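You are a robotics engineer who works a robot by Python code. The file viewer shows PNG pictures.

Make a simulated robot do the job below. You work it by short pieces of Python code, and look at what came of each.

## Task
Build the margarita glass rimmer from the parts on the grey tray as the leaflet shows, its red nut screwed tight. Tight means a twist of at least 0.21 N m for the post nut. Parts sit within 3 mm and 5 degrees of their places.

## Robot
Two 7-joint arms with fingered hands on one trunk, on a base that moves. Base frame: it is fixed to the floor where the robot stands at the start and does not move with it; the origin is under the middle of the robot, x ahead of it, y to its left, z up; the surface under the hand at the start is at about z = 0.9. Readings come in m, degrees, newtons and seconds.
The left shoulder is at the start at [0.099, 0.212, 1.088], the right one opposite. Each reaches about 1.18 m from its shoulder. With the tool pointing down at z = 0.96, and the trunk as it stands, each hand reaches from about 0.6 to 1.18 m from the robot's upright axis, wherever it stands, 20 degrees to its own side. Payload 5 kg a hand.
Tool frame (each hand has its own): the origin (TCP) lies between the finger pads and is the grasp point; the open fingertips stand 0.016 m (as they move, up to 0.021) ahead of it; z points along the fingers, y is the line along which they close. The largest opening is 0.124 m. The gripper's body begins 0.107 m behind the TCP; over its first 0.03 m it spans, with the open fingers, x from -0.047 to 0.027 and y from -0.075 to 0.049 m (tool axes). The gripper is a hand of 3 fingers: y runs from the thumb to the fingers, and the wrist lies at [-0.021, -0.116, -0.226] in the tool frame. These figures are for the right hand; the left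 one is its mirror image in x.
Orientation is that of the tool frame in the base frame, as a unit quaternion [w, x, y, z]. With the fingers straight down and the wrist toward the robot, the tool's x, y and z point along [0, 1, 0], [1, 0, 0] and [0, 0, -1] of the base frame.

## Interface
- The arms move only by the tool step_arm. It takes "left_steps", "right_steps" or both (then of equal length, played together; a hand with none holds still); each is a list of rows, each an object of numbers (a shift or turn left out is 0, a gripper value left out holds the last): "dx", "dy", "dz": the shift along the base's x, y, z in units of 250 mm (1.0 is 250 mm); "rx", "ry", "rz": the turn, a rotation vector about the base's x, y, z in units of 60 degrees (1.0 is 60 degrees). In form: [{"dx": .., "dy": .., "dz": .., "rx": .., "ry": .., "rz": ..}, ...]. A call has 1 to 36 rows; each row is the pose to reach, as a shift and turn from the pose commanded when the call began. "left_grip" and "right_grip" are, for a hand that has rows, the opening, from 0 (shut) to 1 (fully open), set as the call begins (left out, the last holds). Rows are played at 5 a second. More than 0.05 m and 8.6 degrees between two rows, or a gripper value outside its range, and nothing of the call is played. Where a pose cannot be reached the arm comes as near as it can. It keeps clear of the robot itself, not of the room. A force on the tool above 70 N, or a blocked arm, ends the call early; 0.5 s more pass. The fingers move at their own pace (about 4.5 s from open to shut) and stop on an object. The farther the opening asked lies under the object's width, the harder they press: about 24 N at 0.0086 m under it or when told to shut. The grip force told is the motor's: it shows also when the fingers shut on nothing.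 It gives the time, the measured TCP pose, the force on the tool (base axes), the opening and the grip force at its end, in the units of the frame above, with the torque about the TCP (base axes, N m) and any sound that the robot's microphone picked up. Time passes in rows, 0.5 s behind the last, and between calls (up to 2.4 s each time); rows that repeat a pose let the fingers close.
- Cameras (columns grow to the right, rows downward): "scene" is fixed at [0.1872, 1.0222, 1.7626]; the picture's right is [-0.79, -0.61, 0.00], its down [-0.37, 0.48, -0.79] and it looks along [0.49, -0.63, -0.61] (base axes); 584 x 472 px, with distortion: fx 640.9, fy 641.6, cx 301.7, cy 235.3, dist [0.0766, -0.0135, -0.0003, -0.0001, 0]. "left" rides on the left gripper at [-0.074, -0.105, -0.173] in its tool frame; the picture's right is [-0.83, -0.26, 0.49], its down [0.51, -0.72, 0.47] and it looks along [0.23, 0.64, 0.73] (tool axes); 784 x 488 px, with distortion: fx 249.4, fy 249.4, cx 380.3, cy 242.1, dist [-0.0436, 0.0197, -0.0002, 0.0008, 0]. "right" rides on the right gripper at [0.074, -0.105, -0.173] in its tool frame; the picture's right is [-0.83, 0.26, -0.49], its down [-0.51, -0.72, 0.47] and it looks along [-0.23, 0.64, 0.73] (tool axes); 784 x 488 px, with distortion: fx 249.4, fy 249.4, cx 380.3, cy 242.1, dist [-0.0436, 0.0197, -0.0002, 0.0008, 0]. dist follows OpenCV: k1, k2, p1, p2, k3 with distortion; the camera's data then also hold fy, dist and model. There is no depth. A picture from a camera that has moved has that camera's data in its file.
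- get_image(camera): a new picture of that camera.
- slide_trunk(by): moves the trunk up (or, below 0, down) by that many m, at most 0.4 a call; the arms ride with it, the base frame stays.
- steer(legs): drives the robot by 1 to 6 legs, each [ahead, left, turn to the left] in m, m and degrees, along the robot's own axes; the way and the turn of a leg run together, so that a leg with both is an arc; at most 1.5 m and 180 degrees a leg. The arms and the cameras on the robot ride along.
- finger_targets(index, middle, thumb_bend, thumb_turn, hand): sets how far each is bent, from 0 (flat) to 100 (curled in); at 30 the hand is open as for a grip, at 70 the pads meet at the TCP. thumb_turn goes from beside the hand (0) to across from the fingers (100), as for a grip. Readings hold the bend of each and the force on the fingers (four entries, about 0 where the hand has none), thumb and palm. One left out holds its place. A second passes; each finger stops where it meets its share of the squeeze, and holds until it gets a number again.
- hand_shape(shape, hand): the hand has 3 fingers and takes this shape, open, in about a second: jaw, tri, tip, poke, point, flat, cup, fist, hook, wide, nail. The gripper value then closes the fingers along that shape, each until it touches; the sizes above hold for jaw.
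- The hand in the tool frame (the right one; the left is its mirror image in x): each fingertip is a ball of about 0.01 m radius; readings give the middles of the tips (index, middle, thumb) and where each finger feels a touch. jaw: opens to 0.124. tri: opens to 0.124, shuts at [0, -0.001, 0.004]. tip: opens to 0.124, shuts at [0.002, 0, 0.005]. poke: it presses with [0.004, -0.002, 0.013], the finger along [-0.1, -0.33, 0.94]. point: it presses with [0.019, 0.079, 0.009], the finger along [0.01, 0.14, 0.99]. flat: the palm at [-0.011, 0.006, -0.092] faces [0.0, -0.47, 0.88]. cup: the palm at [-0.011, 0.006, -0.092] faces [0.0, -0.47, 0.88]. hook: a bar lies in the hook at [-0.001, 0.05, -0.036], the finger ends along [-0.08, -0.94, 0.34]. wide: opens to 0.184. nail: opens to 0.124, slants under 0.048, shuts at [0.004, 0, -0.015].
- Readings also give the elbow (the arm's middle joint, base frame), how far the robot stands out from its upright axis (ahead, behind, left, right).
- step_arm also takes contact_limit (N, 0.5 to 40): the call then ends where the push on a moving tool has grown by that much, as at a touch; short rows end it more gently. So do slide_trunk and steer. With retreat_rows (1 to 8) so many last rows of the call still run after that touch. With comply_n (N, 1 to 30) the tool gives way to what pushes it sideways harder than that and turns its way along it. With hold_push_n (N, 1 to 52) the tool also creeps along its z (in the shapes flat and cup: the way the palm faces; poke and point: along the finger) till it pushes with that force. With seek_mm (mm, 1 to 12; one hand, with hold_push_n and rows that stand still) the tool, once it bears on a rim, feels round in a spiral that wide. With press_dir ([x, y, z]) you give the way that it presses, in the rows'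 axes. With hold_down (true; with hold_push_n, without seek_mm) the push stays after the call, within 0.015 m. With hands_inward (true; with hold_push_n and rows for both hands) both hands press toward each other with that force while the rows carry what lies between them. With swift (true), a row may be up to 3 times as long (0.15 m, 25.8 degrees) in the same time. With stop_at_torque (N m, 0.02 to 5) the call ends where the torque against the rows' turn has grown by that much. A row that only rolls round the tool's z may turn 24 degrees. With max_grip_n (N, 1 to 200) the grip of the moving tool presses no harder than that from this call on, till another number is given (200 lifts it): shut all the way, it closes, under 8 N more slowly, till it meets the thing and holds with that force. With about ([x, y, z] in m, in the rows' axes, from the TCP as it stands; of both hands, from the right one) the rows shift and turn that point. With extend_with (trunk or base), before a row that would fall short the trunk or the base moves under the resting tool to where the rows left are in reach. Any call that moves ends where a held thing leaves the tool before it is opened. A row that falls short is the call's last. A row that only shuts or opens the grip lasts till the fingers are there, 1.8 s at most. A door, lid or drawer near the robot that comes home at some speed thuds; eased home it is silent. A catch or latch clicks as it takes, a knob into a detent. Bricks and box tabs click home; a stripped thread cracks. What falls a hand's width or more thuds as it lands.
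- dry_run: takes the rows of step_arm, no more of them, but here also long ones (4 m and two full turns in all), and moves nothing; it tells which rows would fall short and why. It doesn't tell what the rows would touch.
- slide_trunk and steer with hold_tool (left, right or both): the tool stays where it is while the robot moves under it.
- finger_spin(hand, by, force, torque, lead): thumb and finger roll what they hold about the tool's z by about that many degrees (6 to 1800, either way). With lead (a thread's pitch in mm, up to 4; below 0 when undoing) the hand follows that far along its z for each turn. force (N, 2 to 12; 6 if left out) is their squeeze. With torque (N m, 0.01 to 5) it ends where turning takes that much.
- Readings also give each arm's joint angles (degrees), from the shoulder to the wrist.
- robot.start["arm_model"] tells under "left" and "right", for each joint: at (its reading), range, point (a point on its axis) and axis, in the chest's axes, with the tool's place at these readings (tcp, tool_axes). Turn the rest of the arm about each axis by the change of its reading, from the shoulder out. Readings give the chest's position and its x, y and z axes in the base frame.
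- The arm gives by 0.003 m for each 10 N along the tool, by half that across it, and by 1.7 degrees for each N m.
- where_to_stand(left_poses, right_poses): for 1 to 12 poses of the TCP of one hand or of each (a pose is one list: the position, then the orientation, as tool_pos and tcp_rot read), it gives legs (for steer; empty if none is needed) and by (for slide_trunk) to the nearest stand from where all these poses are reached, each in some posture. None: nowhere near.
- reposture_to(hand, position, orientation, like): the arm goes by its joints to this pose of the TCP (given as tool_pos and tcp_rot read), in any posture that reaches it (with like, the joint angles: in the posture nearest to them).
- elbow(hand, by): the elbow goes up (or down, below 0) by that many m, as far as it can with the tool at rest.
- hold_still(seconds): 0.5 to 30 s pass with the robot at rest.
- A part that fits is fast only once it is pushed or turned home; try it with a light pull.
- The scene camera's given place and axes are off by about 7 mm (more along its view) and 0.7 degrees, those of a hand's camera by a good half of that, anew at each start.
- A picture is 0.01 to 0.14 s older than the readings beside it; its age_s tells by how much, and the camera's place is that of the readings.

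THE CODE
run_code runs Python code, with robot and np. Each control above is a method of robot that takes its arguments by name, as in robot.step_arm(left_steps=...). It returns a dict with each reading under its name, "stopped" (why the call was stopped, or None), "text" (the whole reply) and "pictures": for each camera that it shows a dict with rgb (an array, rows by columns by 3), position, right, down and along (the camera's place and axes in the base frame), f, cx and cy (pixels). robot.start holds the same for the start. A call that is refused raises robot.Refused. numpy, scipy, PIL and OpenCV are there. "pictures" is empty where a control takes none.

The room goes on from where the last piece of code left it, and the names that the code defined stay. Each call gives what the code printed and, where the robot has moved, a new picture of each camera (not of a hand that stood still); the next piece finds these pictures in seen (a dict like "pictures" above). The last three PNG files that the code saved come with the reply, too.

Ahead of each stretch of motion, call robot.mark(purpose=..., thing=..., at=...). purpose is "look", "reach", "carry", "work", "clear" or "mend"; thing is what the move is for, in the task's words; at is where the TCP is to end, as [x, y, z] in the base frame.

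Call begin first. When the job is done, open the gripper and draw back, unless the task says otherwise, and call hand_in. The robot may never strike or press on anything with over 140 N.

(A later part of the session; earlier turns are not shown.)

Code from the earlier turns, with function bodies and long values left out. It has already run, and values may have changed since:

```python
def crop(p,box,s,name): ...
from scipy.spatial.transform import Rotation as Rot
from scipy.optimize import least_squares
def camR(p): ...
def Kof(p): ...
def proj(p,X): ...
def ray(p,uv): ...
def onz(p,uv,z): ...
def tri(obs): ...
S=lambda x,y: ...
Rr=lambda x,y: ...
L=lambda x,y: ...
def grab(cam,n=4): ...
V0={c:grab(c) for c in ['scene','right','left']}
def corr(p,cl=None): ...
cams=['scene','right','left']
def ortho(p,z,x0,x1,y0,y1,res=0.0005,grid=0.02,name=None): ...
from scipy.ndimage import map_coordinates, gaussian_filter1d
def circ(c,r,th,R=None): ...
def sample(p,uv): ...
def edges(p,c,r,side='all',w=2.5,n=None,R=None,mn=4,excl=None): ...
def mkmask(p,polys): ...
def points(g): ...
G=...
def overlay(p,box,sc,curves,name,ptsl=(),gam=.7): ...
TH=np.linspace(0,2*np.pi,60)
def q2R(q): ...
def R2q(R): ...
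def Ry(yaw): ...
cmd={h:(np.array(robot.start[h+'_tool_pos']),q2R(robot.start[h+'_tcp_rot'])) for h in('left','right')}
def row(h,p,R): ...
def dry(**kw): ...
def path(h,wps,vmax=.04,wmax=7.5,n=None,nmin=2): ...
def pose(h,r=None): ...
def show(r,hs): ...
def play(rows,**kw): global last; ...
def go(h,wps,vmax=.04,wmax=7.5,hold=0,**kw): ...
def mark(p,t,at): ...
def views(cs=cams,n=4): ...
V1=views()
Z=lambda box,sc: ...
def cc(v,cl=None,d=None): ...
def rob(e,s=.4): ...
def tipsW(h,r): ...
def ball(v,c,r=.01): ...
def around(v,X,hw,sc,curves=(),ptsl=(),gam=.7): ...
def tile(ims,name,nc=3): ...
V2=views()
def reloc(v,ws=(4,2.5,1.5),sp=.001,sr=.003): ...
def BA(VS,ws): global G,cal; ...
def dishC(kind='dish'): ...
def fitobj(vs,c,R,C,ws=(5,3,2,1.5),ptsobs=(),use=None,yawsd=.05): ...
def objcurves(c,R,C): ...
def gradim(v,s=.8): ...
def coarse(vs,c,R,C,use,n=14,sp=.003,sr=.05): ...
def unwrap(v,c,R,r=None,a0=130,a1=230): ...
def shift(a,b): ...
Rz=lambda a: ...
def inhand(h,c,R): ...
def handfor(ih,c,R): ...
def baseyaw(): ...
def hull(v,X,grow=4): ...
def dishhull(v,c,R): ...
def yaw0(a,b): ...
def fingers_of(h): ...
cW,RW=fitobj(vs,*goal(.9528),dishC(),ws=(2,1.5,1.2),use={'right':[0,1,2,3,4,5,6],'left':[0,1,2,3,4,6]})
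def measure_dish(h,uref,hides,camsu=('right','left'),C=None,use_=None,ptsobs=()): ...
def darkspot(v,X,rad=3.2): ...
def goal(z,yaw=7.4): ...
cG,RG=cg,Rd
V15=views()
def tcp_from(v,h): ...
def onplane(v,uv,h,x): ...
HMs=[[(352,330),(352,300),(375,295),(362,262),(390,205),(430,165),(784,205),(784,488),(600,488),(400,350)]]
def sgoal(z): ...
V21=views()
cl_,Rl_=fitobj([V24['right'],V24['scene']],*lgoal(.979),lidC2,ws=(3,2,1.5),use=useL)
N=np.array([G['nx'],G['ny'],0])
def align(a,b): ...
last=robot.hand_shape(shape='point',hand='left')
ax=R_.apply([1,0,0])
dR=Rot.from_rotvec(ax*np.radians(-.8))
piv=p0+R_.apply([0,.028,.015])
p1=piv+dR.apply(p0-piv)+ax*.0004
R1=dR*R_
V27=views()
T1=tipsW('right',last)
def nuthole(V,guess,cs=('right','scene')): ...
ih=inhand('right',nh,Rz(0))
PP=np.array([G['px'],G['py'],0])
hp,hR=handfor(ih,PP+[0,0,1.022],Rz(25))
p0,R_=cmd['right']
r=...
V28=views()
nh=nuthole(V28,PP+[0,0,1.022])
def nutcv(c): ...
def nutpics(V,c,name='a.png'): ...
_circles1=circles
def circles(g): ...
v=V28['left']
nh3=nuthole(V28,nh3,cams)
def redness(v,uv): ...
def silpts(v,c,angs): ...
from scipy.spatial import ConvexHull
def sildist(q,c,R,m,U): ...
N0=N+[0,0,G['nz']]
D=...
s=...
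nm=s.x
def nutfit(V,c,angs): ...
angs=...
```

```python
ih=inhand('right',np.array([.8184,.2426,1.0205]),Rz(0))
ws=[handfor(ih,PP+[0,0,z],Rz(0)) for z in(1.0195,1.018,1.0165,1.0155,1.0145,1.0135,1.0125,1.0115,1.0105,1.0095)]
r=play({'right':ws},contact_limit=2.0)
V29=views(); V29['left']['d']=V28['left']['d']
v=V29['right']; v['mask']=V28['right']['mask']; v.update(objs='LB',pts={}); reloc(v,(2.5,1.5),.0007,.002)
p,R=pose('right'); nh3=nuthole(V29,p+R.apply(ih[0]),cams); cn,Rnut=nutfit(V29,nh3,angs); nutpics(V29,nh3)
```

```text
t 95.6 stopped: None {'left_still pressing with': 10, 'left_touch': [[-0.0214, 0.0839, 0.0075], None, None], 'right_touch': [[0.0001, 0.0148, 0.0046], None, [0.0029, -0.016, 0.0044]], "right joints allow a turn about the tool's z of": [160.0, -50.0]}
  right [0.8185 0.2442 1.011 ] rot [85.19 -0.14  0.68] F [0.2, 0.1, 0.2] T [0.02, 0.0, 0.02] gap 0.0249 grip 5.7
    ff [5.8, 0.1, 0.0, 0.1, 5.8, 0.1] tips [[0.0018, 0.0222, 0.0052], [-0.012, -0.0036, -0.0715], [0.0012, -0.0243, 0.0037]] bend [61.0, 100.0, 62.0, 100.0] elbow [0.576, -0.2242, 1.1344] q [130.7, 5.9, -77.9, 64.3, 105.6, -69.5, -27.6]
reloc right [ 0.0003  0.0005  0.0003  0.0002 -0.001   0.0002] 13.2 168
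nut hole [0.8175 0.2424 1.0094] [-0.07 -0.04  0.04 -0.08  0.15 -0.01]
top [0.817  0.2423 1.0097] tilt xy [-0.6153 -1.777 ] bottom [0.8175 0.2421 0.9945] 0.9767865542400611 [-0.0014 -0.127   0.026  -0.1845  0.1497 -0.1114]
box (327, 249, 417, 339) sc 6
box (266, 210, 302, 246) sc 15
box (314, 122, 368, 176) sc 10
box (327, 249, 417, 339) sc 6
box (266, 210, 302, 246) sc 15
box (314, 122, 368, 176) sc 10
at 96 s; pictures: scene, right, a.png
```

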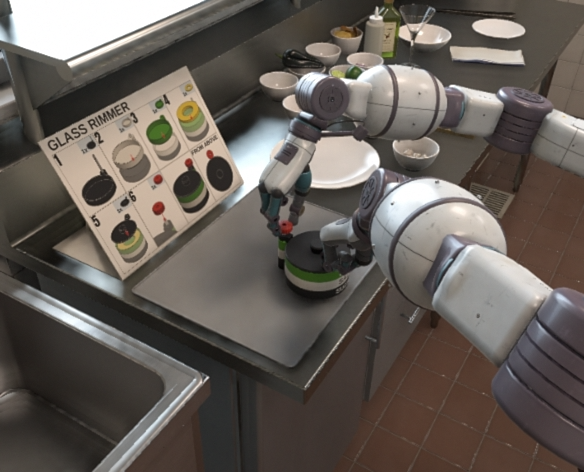

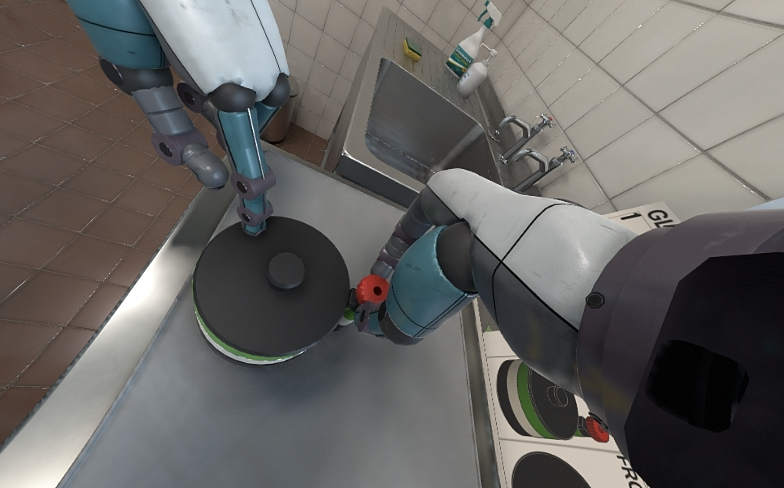

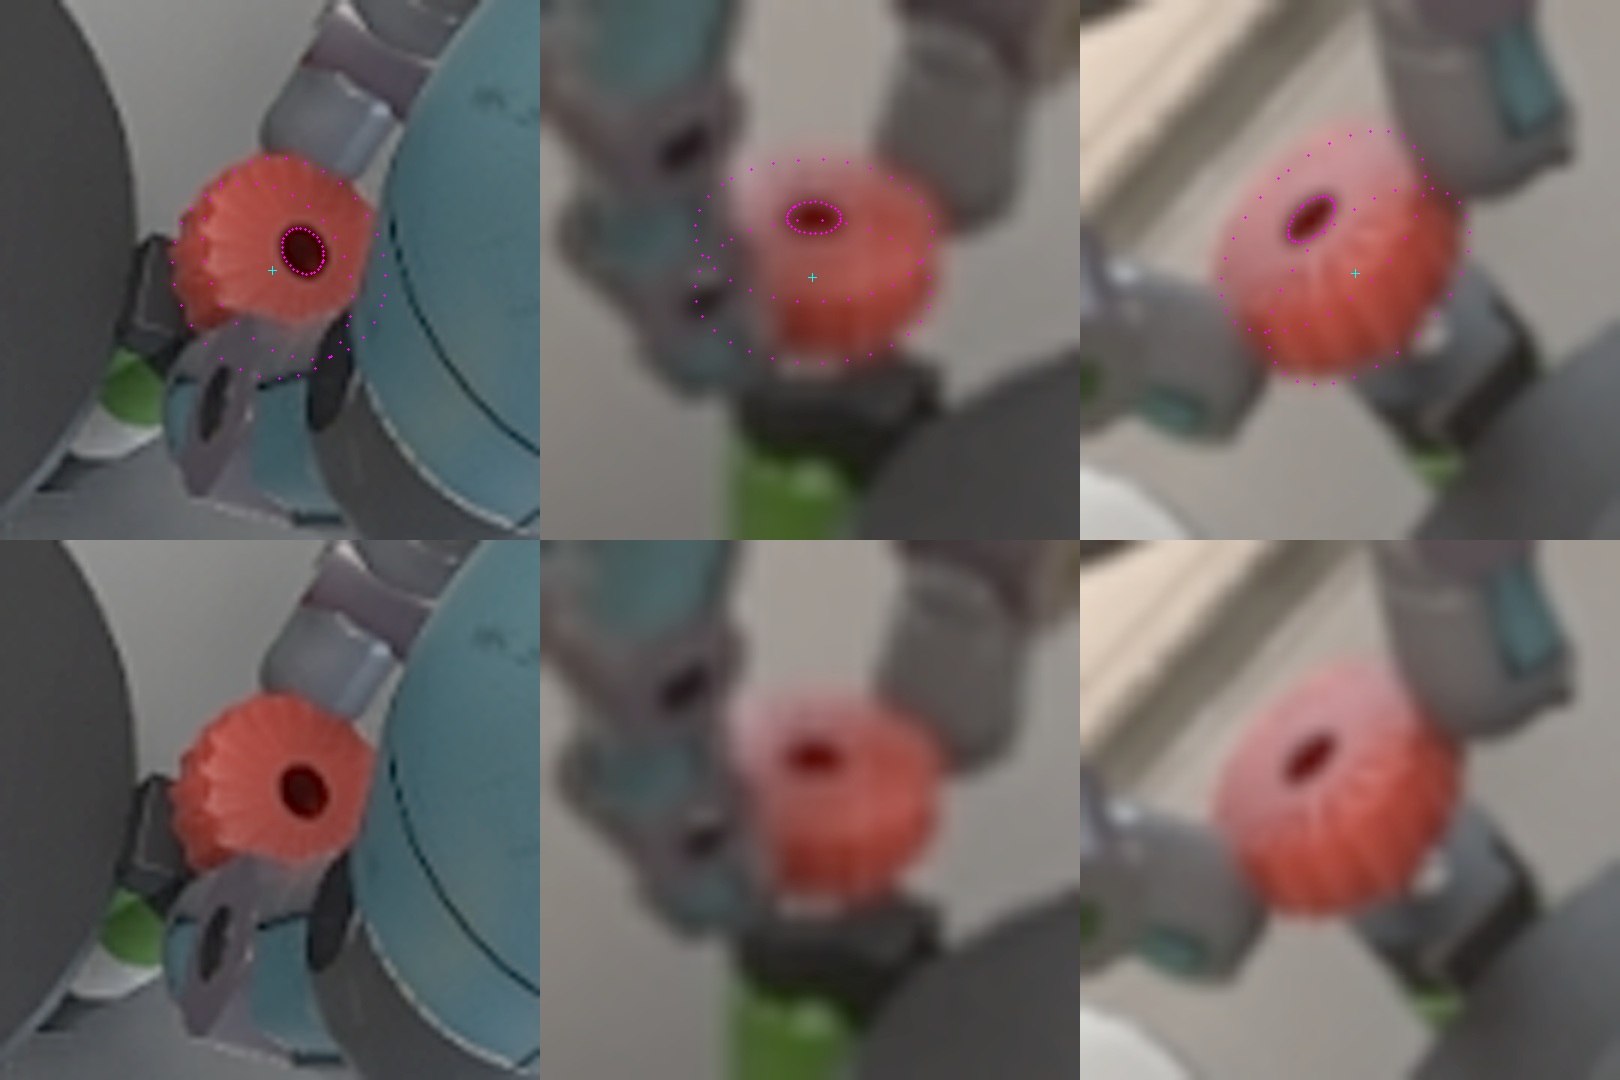

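```python
ws=[handfor(ih,PP+[0,0,z],Rz(0)) for z in np.arange(1.0087,1.003,-.0008)]
r=play({'right':ws},contact_limit=1.5)
def nutlook():
    V=views(); V['left']['d']=V28['left']['d']
    v=V['right']; v['mask']=V28['right']['mask']; v.update(objs='LB',pts={}); reloc(v,(2.5,1.5),.0007,.002)
    p,R=pose('right'); g=np.r_[PP[:2],(p+R.apply(ih[0]))[2]]; nh3=nuthole(V,g,cams); nutpics(V,nh3); return V,nh3
V30,nh3=nutlook()
```

```text
t 96.9 stopped: stopped in row 4 (right hand): the force on the tool changed by as much as was asked; the commanded pose now lies on the row's line, as far along as the tool got {'left_still pressing with': 10, 'left_touch': [[-0.0216, 0.0836, 0.0076], None, None], 'right_touch': [[0.0, 0.0152, 0.0057], None, [0.0036, -0.0161, 0.0048]], "right joints allow a turn about the tool's z of": [160.0, -50.0], 'stopped in row 4 (right hand)': "the force on the tool changed by as much as was asked; the commanded pose now lies on the row's line, as far along as the tool got"}
  right [0.8185 0.2417 1.0092] rot [85.19 -0.14  0.68] F [-0.7, 0.2, -1.1] T [-0.03, 0.02, 0.02] gap 0.0248 grip 5.9
    ff [5.9, 0.1, 0.1, 0.0, 5.7, 0.0] tips [[0.0018, 0.0222, 0.0052], [-0.012, -0.0036, -0.0715], [0.0012, -0.0243, 0.0037]] bend [61.0, 100.0, 62.0, 100.0] elbow [0.5743, -0.2255, 1.1329] q [130.5, 5.9, -77.8, 64.3, 105.4, -69.5, -27.7]
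reloc right [-0.0002 -0.0001  0.0009 -0.0009 -0.0004 -0.0004] 12.5 165
nut hole [0.8176 0.2421 1.0068] [-0.17 -0.16  0.03 -0.11  0.24  0.02]
box (326, 249, 416, 339) sc 6
box (266, 211, 302, 247) sc 15
box (316, 123, 370, 177) sc 10
box (326, 249, 416, 339) sc 6
box (266, 211, 302, 247) sc 15
box (316, 123, 370, 177) sc 10
at 97 s; pictures: scene, a.png
```

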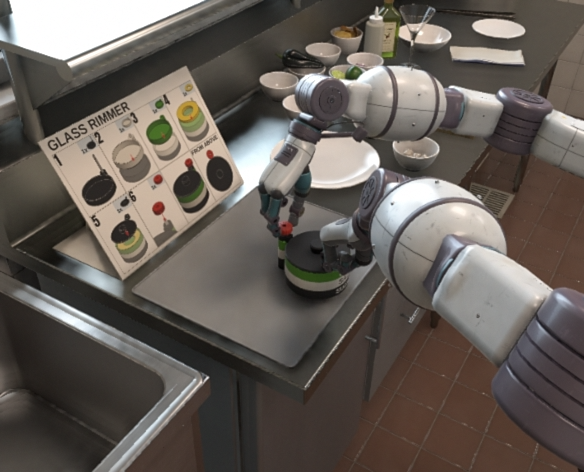

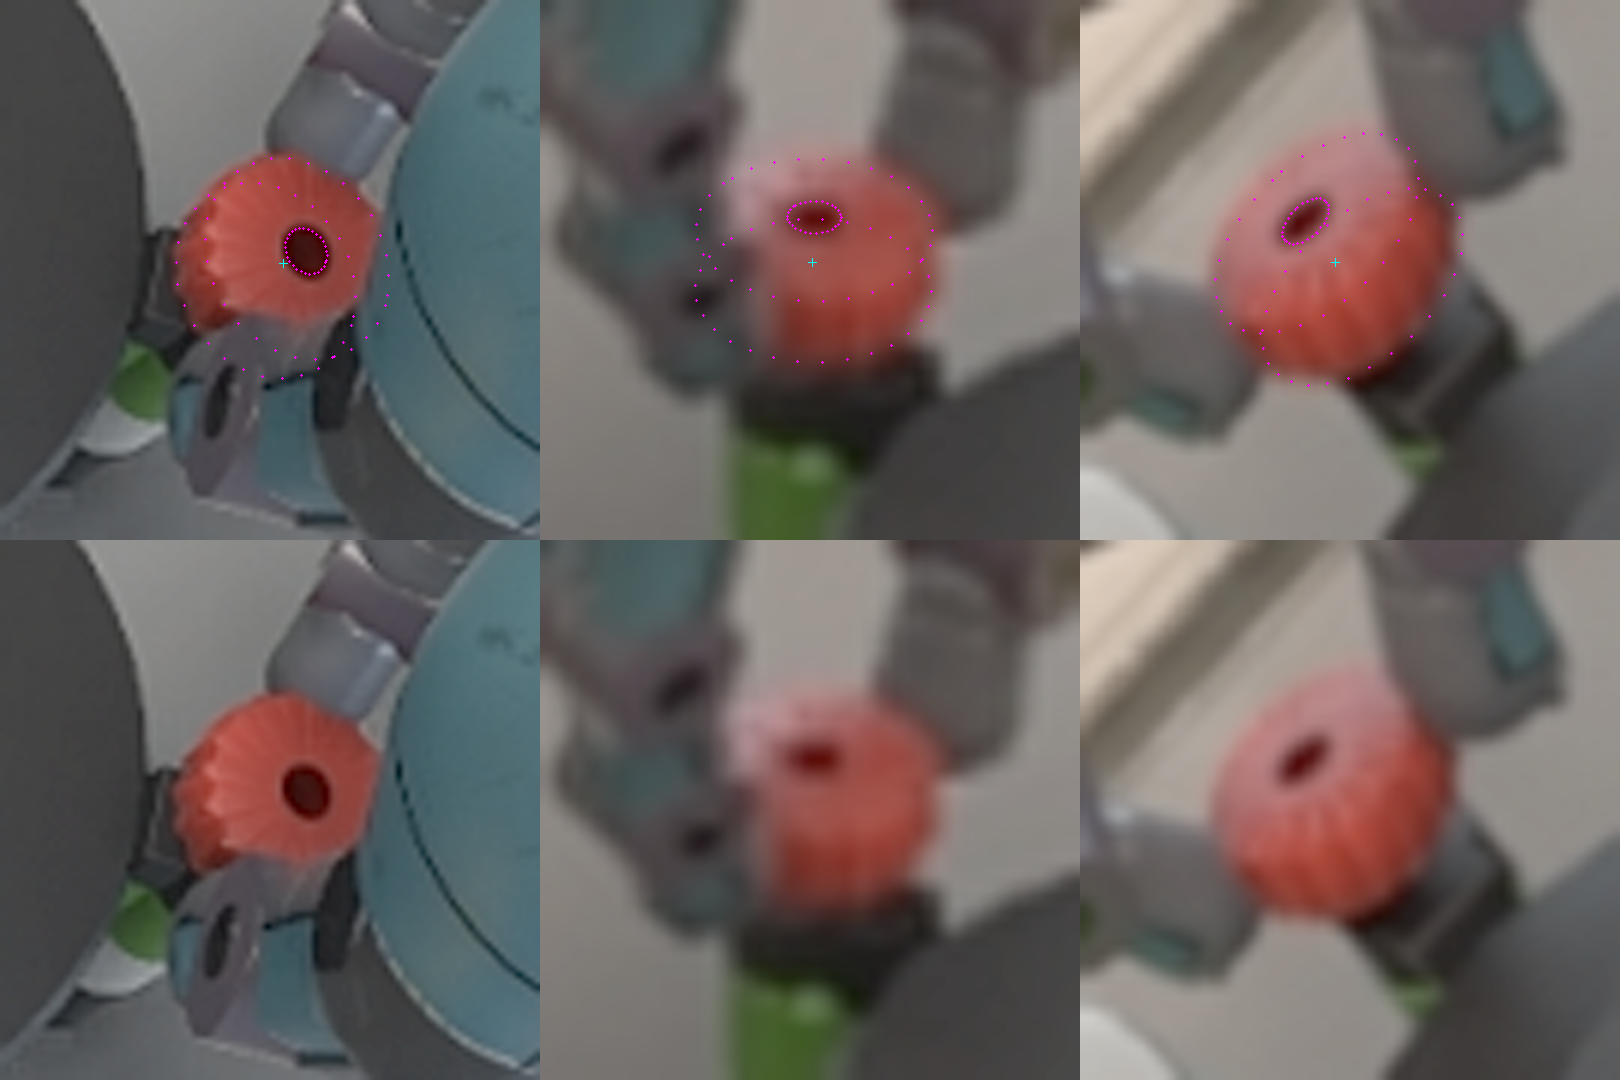

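```python
mark('work','red nut',[.8185,.243,1.002])
last=r=robot.finger_spin(hand='right',by=540,force=6,torque=0.1,lead=2.0); show(r,['right','left'])
V31,nh3=nutlook()
```

```text
t 127.1 stopped: None {'left_still pressing with': 10, 'left_touch': [[-0.0212, 0.0856, 0.0071], None, None], 'fingers rolled': 538.0, 'strokes': 15}
  right [0.8195 0.2419 1.0061] rot [85.19 -0.14  0.68] F [-0.1, 0.0, -0.1] T [0.0, -0.02, 0.03] gap 0.0271 grip 0.0
    ff [0.0, 0.0, 0.0, 0.0, 0.0, 0.0] tips [[0.0101, 0.0249, 0.0049], [-0.0124, -0.0031, -0.0621], [-0.0077, -0.0278, 0.0041]] bend [60.0, 95.0, 64.0, 100.0] elbow [0.5752, -0.2249, 1.1273] q [130.3, 5.9, -77.8, 64.3, 105.3, -69.3, -27.8]
  left [0.6263 0.2927 0.9988] rot [-10.07   6.23   1.36] F [-1.2, 0.7, 10.8] T [-0.37, -0.84, -0.07] gap 0.1187 grip 0.1
    ff [10.6, 0.1, 0.1, 0.1, 0.1, 0.1] tips [[-0.0183, 0.0782, 0.0001], [0.0144, -0.0081, -0.0688], [-0.0225, 0.0364, -0.0316]] bend [28.0, 100.0, 100.0, 87.0] elbow [0.21, 0.6004, 1.35] q [20.0, 124.7, 21.2, 126.2, 96.4, -48.5, 44.4]
reloc right [-0.0002  0.0006  0.0003 -0.0001 -0.0005 -0.0001] 13.2 163
nut hole [0.8169 0.2407 1.0057] [ 0.05 -0.35 -0.29  0.34 -0.61  0.26]
box (325, 249, 415, 339) sc 6
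box (266, 211, 302, 247) sc 15
box (317, 124, 371, 178) sc 10
box (325, 249, 415, 339) sc 6
box (266, 211, 302, 247) sc 15
box (317, 124, 371, 178) sc 10
at 127 s; pictures: scene, right, left, a.png
```

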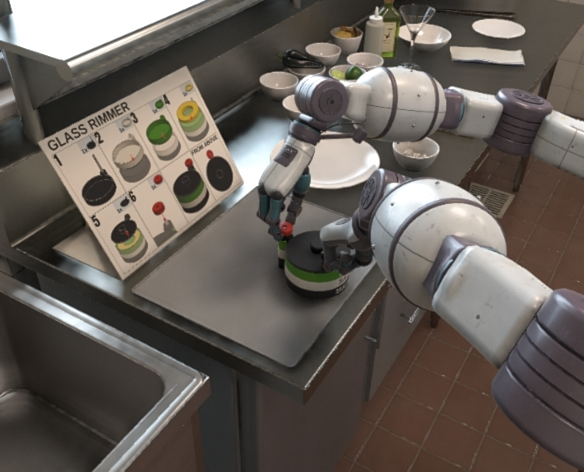

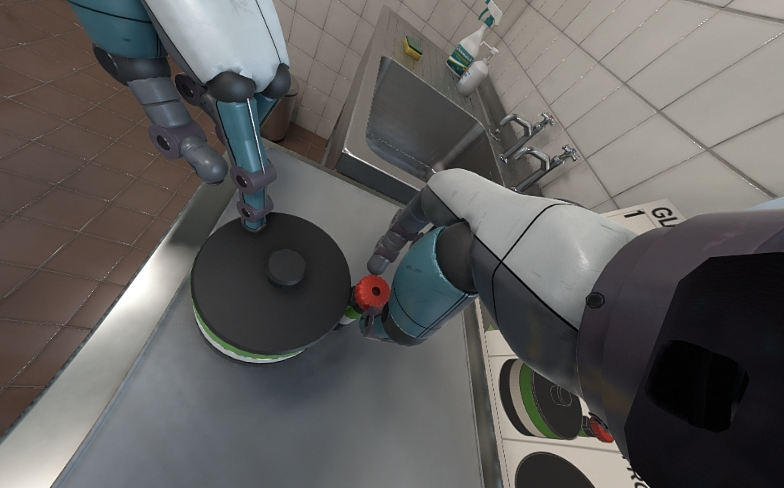

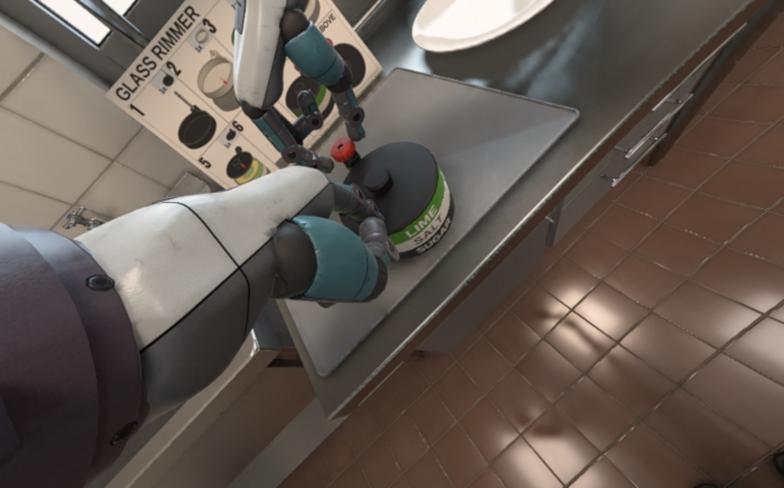

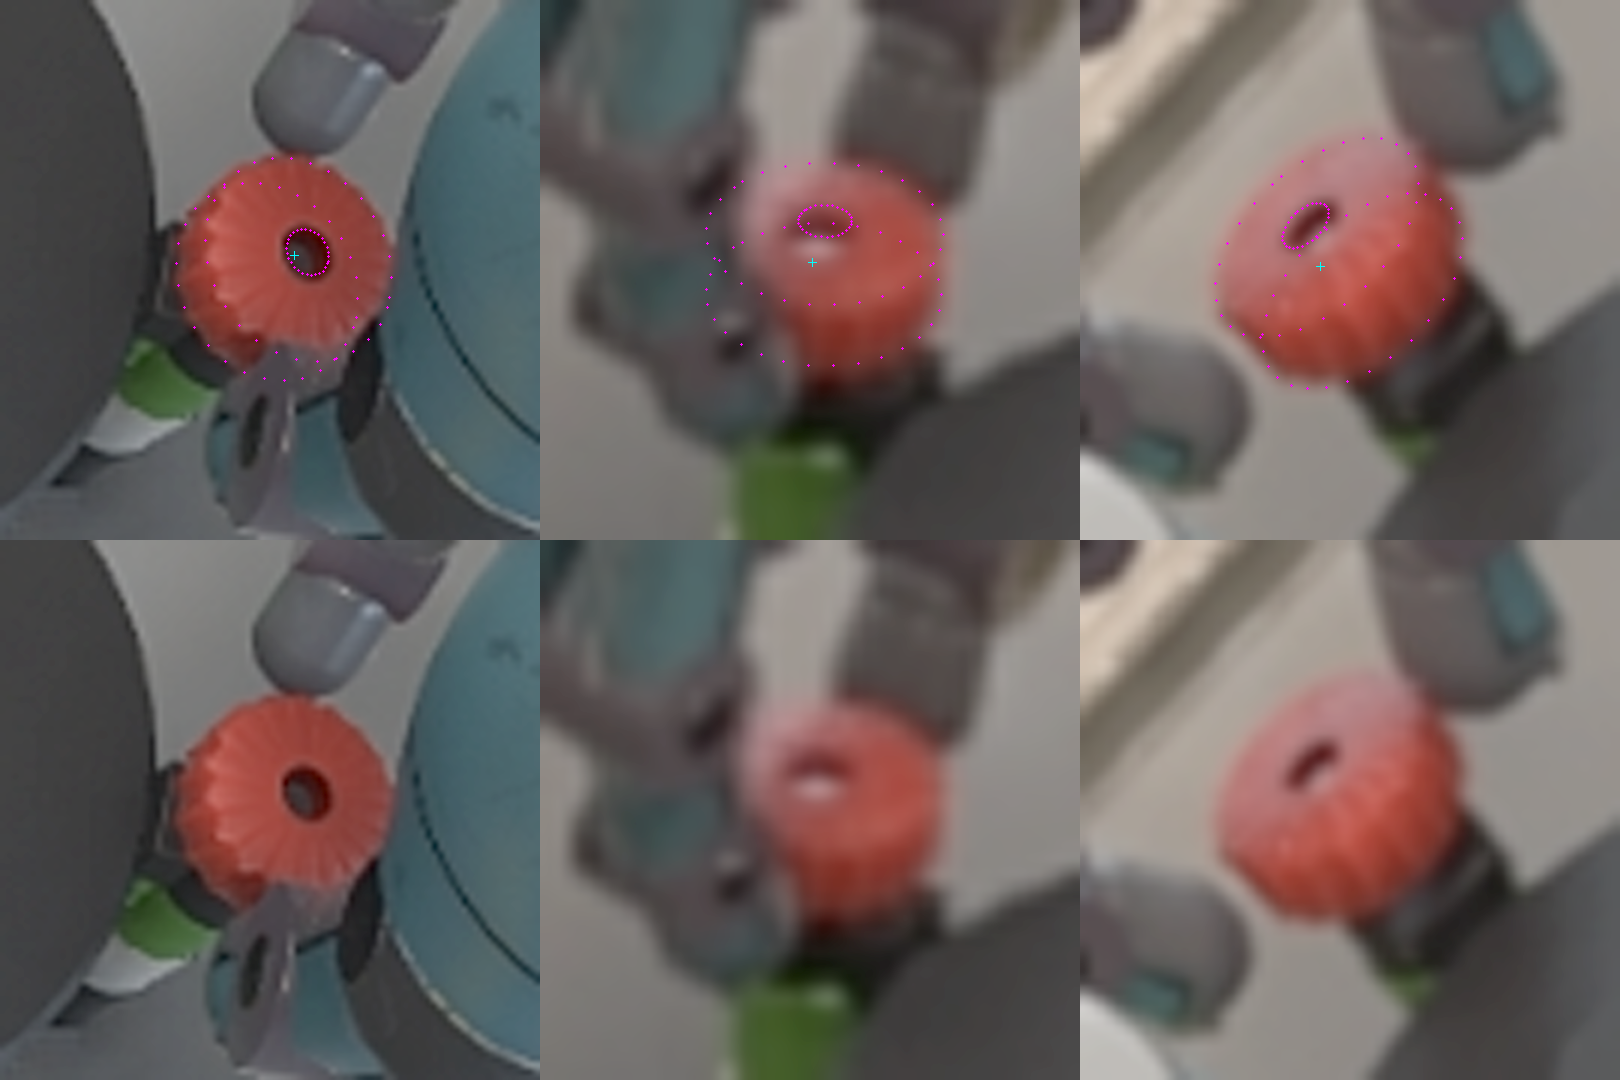

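```python
last=r=robot.finger_spin(hand='right',by=720,force=8,torque=0.1,lead=3.0); show(r,['right','left'])
def nutz(V,g):
    A={'right':np.arange(135,262,8),'scene':np.arange(0,70,12),'left':np.r_[np.arange(-10,30,10),np.arange(80,125,10),np.arange(170,285,10)]}
    D=[(cc(V[k]),silpts(V[k],g,a)) for k,a in A.items()]
    s=least_squares(lambda x:np.concatenate([sildist(q,x,Rz(0),nm,U)-nm[3] for q,U in D]),g,x_scale=.001,loss='soft_l1',f_scale=.4); return s.x
V32,_=nutlook()
for V in (V29,V30,V31,V32): print(nutz(V,PP+[0,0,1.005]))
```

```text
t 157.4 stopped: the twist at the wrist rose to the torque asked for {'left_mean force': [-0.51, 0.2, 9.59], 'left_still pressing with': 10, 'left_touch': [[-0.022, 0.0852, 0.0065], None, None], 'right_mean force': [0.09, -0.01, 0.18], 'fingers rolled': 251.0, 'strokes': 8}
  right [0.8188 0.2437 1.0048] rot [52.66 -0.22  0.65] F [0.6, 0.1, -0.5] T [0.0, -0.03, -0.03] gap 0.0376 grip 0.0
    ff [0.0, 0.0, 0.0, 0.0, 0.1, 0.1] tips [[0.0021, 0.0279, 0.0054], [-0.012, -0.0034, -0.0599], [-0.0012, -0.0287, 0.0024]] bend [58.0, 94.0, 57.0, 100.0] elbow [0.571, -0.2565, 1.1581] q [134.3, 9.5, -84.5, 76.8, 86.0, -62.2, 17.3]
  left [0.6265 0.2932 0.9987] rot [-10.07   6.23   1.36] F [-0.2, -0.3, 9.9] T [-0.35, -0.81, 0.03] gap 0.1187 grip 0.0
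    ff [9.8, 0.1, 0.0, 0.0, 0.1, 0.0] tips [[-0.0183, 0.0782, 0.0001], [0.0144, -0.0081, -0.0688], [-0.0225, 0.0364, -0.0316]] bend [28.0, 100.0, 100.0, 87.0] elbow [0.21, 0.6004, 1.35] q [20.1, 124.6, 21.2, 126.2, 96.4, -48.6, 44.4]
reloc right [-0.0006  0.0005  0.0005  0.0006  0.0005  0.0002] 4.7 102
nut hole [0.8166 0.2413 1.0053] [-0.38 -0.3  -0.31  0.78 -1.    0.21]
box (327, 251, 417, 341) sc 6
box (266, 212, 302, 248) sc 15
box (317, 125, 371, 179) sc 10
box (327, 251, 417, 341) sc 6
box (266, 212, 302, 248) sc 15
box (317, 125, 371, 179) sc 10
[0.8169 0.2424 1.0097]
[0.8171 0.2418 1.0071]
[0.8169 0.2404 1.0051]
[0.8161 0.2409 1.0045]
at 157 s; pictures: scene, right, a.png
```

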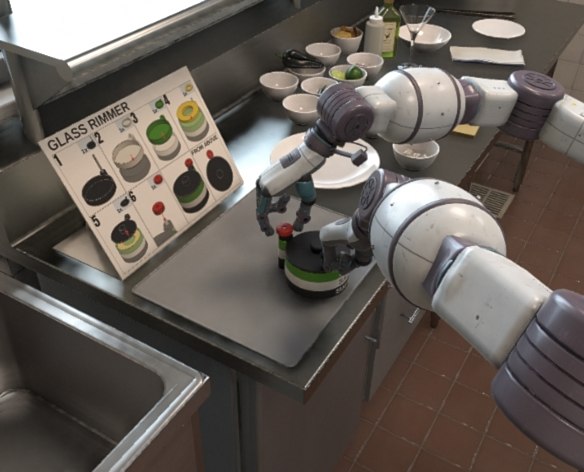

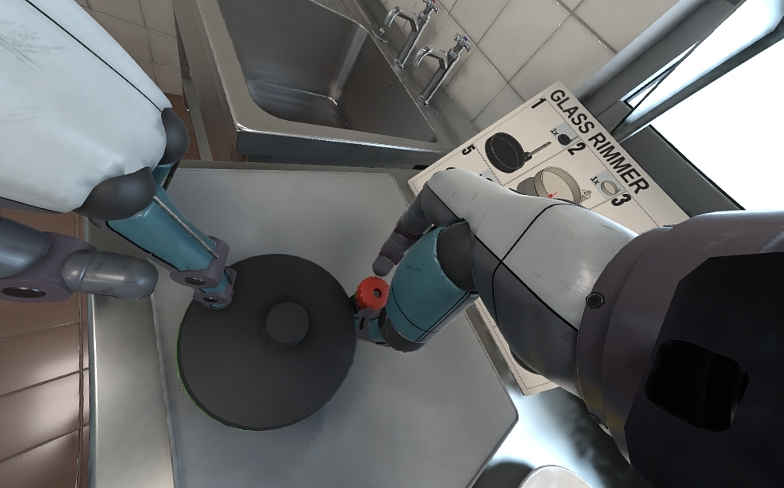

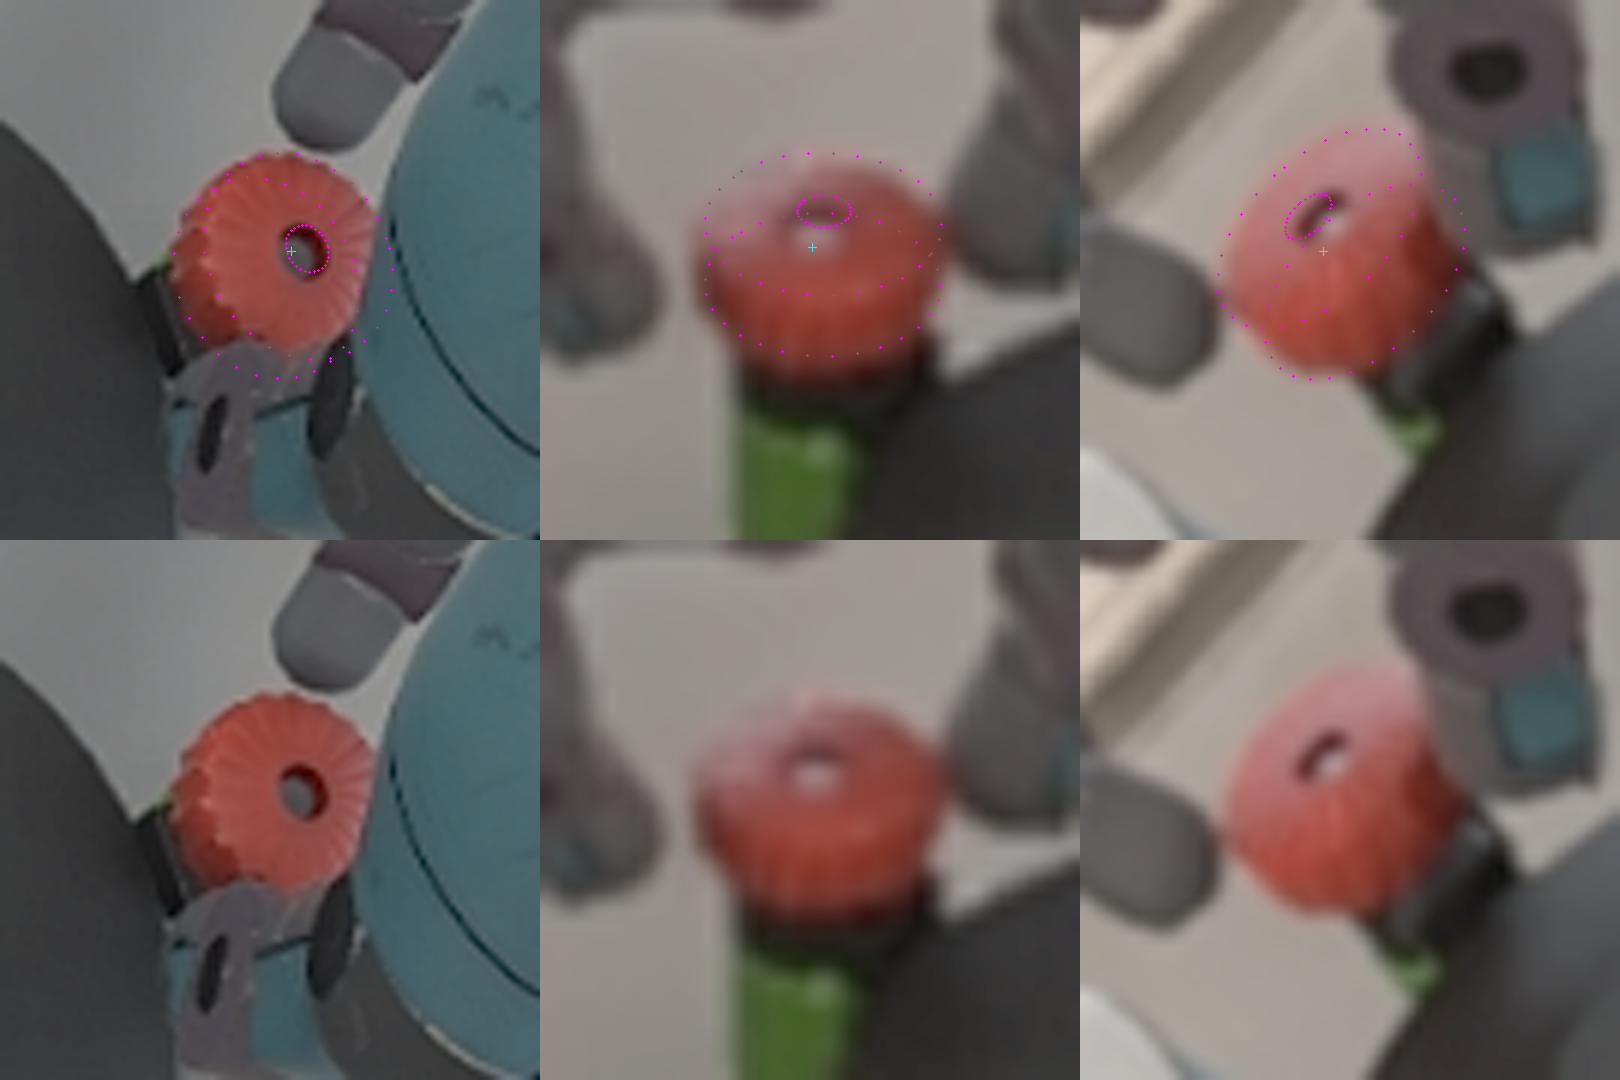

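```python
cmd['right']=pose('right'); pe=tcp_from(V32['right'],'right'); print(pe); cmd['right']=((pe+cmd['right'][0])/2,cmd['right'][1])
A=np.array([.8164,.2412,0]); 
def at(yaw,z=1.0025): R=Ry(yaw); return A+[0,0,z]-R.apply([.001,-.0007,0]),R
mark('work','red nut',at(60)[0])
r=play({'right':path('right',[at(85)])})
r=play({'right':[at(85)]*6},right_grip=0.0,max_grip_n=24)
V33=views(); nutpics(V33,A+[0,0,1.004])
```

```text
[0.8203 0.2438 1.0031]
t 159.0 stopped: None {'left_still pressing with': 10, 'left_touch': [[-0.0216, 0.0831, 0.0077], None, None], "right joints allow a turn about the tool's z of": [160.0, -50.0]}
  right [0.8171 0.2407 1.003 ] rot [84.96 -0.13  0.34] F [-0.3, -0.2, -0.1] T [0.02, -0.03, 0.0] gap 0.038 grip 0.1
    ff [0.1, 0.0, 0.1, 0.0, 0.0, 0.0] tips [[0.0021, 0.0279, 0.0054], [-0.0122, -0.0039, -0.0575], [-0.0012, -0.0287, 0.0024]] bend [58.0, 93.0, 57.0, 100.0] elbow [0.5774, -0.2277, 1.1155] q [128.9, 5.8, -75.7, 64.9, 102.7, -70.8, -26.8]
t 161.2 stopped: None {'left_mean force': [0.23, -0.15, 9.86], 'left_still pressing with': 10, 'left_touch': [[-0.0218, 0.0837, 0.0077], None, None], 'right_mean force': [-1.3, 1.1, 0.26], 'right_touch': [[0.0005, 0.0142, 0.005], None, [-0.0021, -0.0157, 0.0027]], "right joints allow a turn about the tool's z of": [160.0, -50.0]}
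  right [0.8171 0.2415 1.002 ] rot [84.96 -0.02  0.34] F [-2.2, 0.9, -0.7] T [0.1, -0.02, 0.03] gap 0.027 grip 23.7
    ff [20.5, 0.0, 0.0, 0.0, 18.7, 0.0] tips [[0.0022, 0.021, 0.0054], [-0.012, -0.0027, -0.0707], [0.0011, -0.0237, 0.0032]] bend [62.0, 100.0, 60.0, 100.0] elbow [0.5773, -0.2229, 1.1174] q [128.9, 5.8, -75.7, 64.8, 102.7, -70.8, -26.7]
box (328, 247, 418, 337) sc 6
box (266, 212, 302, 248) sc 15
box (318, 125, 372, 179) sc 10
box (328, 247, 418, 337) sc 6
box (266, 212, 302, 248) sc 15
box (318, 125, 372, 179) sc 10
at 161 s; pictures: scene, right, left, a.png
```

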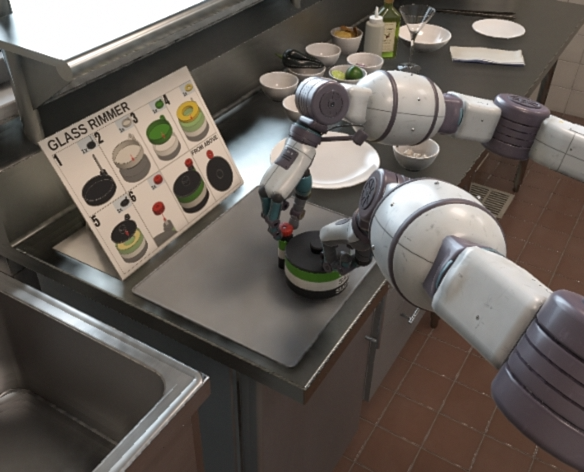

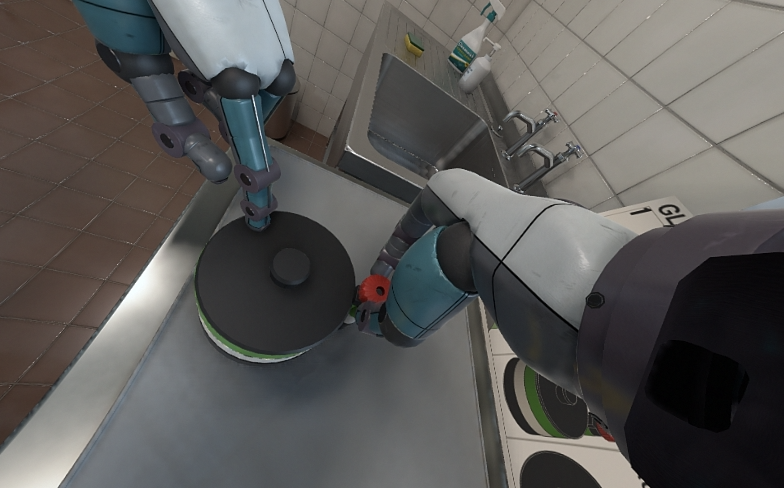

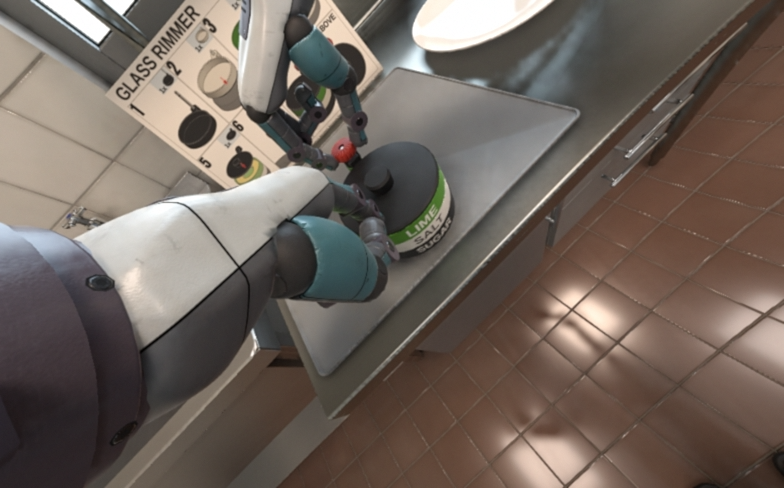

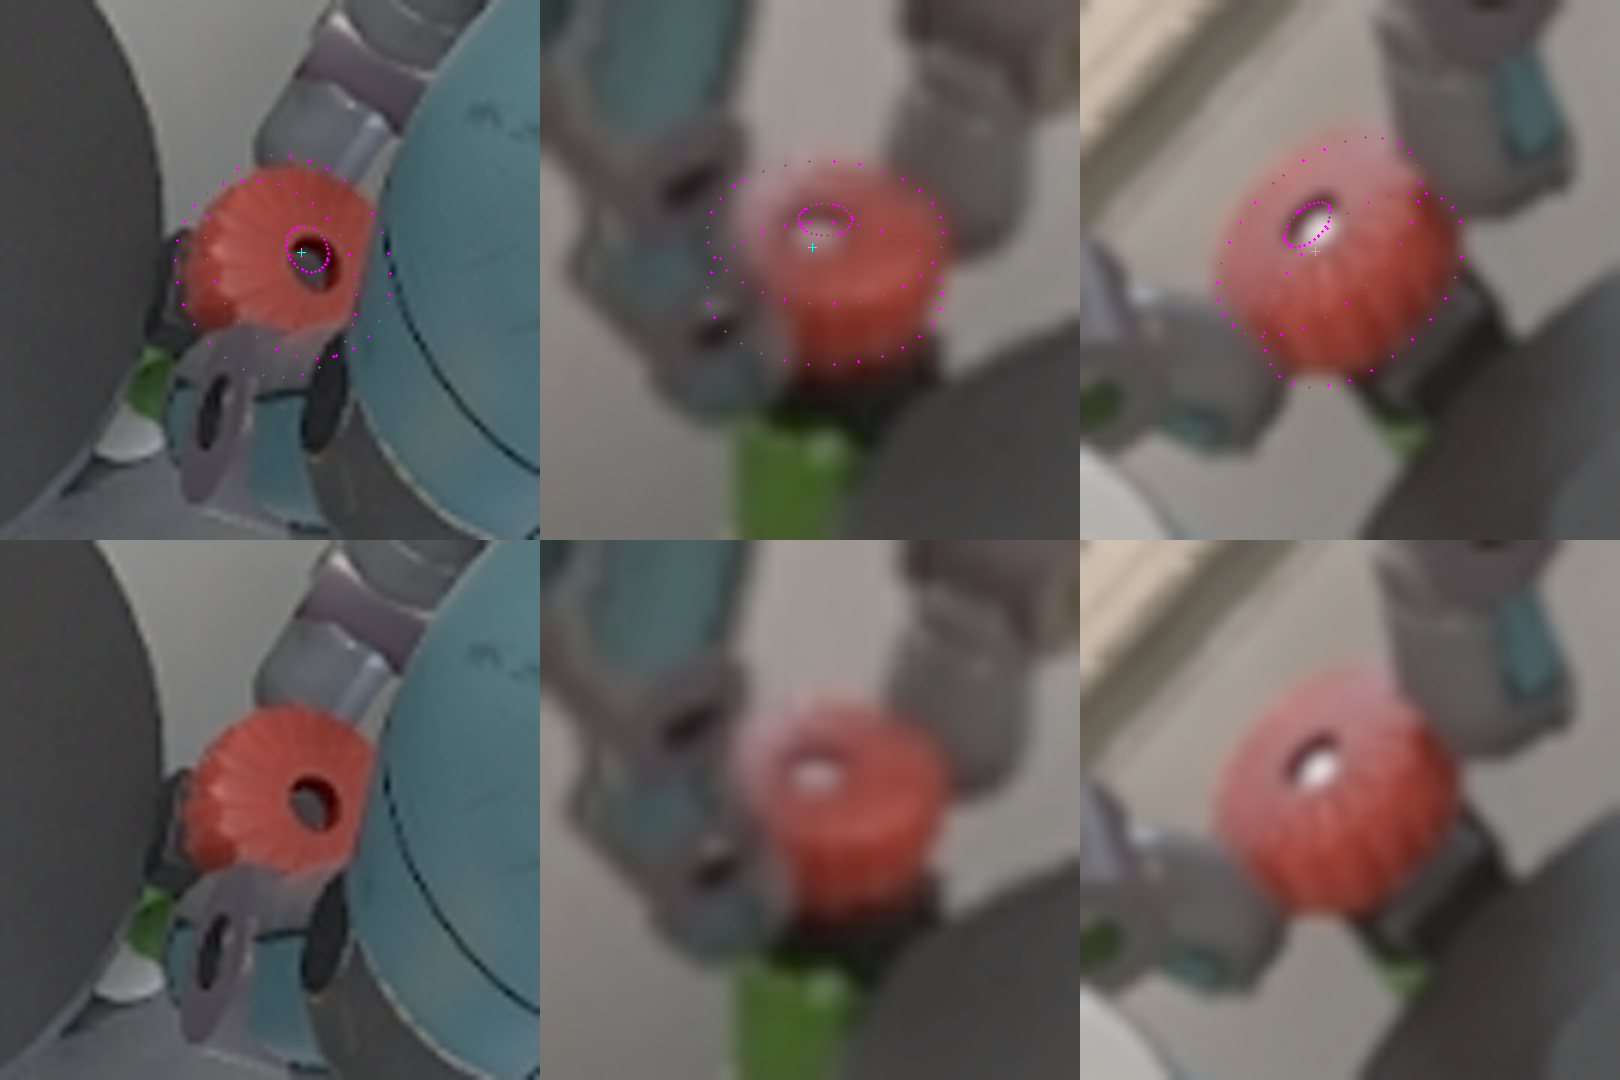

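```python
r=play({'right':[at(y) for y in np.arange(83,40,-2.0)]},stop_at_torque=0.27); show(r,['left'])
V34=views(); nutpics(V34,A+[0,0,1.004])
```

```text
t 165.9 stopped: stopped in row 14 (right hand): the torque grew by the amount asked; the commanded pose is now the measured one {'left_still pressing with': 10, 'left_touch': [[-0.0208, 0.0839, 0.0085], None, None], 'right_touch': [[0.0015, 0.014, 0.0043], None, [-0.0005, -0.0161, 0.0032]], "right joints allow a turn about the tool's z of": [140.0, -80.0], 'stopped in row 14 (right hand)': 'the torque grew by the amount asked; the commanded pose is now the measured one'}
  right [0.819  0.2414 1.0011] rot [61.15 -0.    0.47] F [3.1, 0.5, 0.3] T [0.04, 0.03, 0.3] gap 0.0252 grip 24.6
    ff [21.3, 0.0, 0.0, 0.1, 19.5, 0.1] tips [[0.0014, 0.0203, 0.0049], [-0.0117, -0.0033, -0.0714], [-0.0005, -0.0229, 0.0031]] bend [63.0, 100.0, 60.0, 100.0] elbow [0.573, -0.257, 1.1458] q [132.9, 9.5, -82.7, 74.9, 91.0, -62.6, 5.7]
t 165.9 stopped: stopped in row 14 (right hand): the torque grew by the amount asked; the commanded pose is now the measured one {'left_still pressing with': 10, 'left_touch': [[-0.0208, 0.0839, 0.0085], None, None], 'right_touch': [[0.0015, 0.014, 0.0043], None, [-0.0005, -0.0161, 0.0032]], "right joints allow a turn about the tool's z of": [140.0, -80.0], 'stopped in row 14 (right hand)': 'the torque grew by the amount asked; the commanded pose is now the measured one'}
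  left [0.6277 0.294  0.9973] rot [-10.06   6.07   1.35] F [0.4, 1.0, 10.6] T [-0.39, -0.79, 0.03] gap 0.0001 grip 0.0
    ff [10.4, 0.1, 0.0, 0.0, 0.0, 0.0] tips [[-0.0188, 0.0767, -0.0008], [0.0144, -0.0081, -0.0688], [-0.0225, 0.0364, -0.0316]] bend [28.0, 100.0, 100.0, 87.0] elbow [0.2059, 0.5973, 1.3472] q [20.2, 124.6, 21.2, 126.3, 96.3, -48.6, 44.4]
box (329, 247, 419, 337) sc 6
box (266, 212, 302, 248) sc 15
box (318, 126, 372, 180) sc 10
box (329, 247, 419, 337) sc 6
box (266, 212, 302, 248) sc 15
box (318, 126, 372, 180) sc 10
at 166 s; pictures: scene, right, a.png
```

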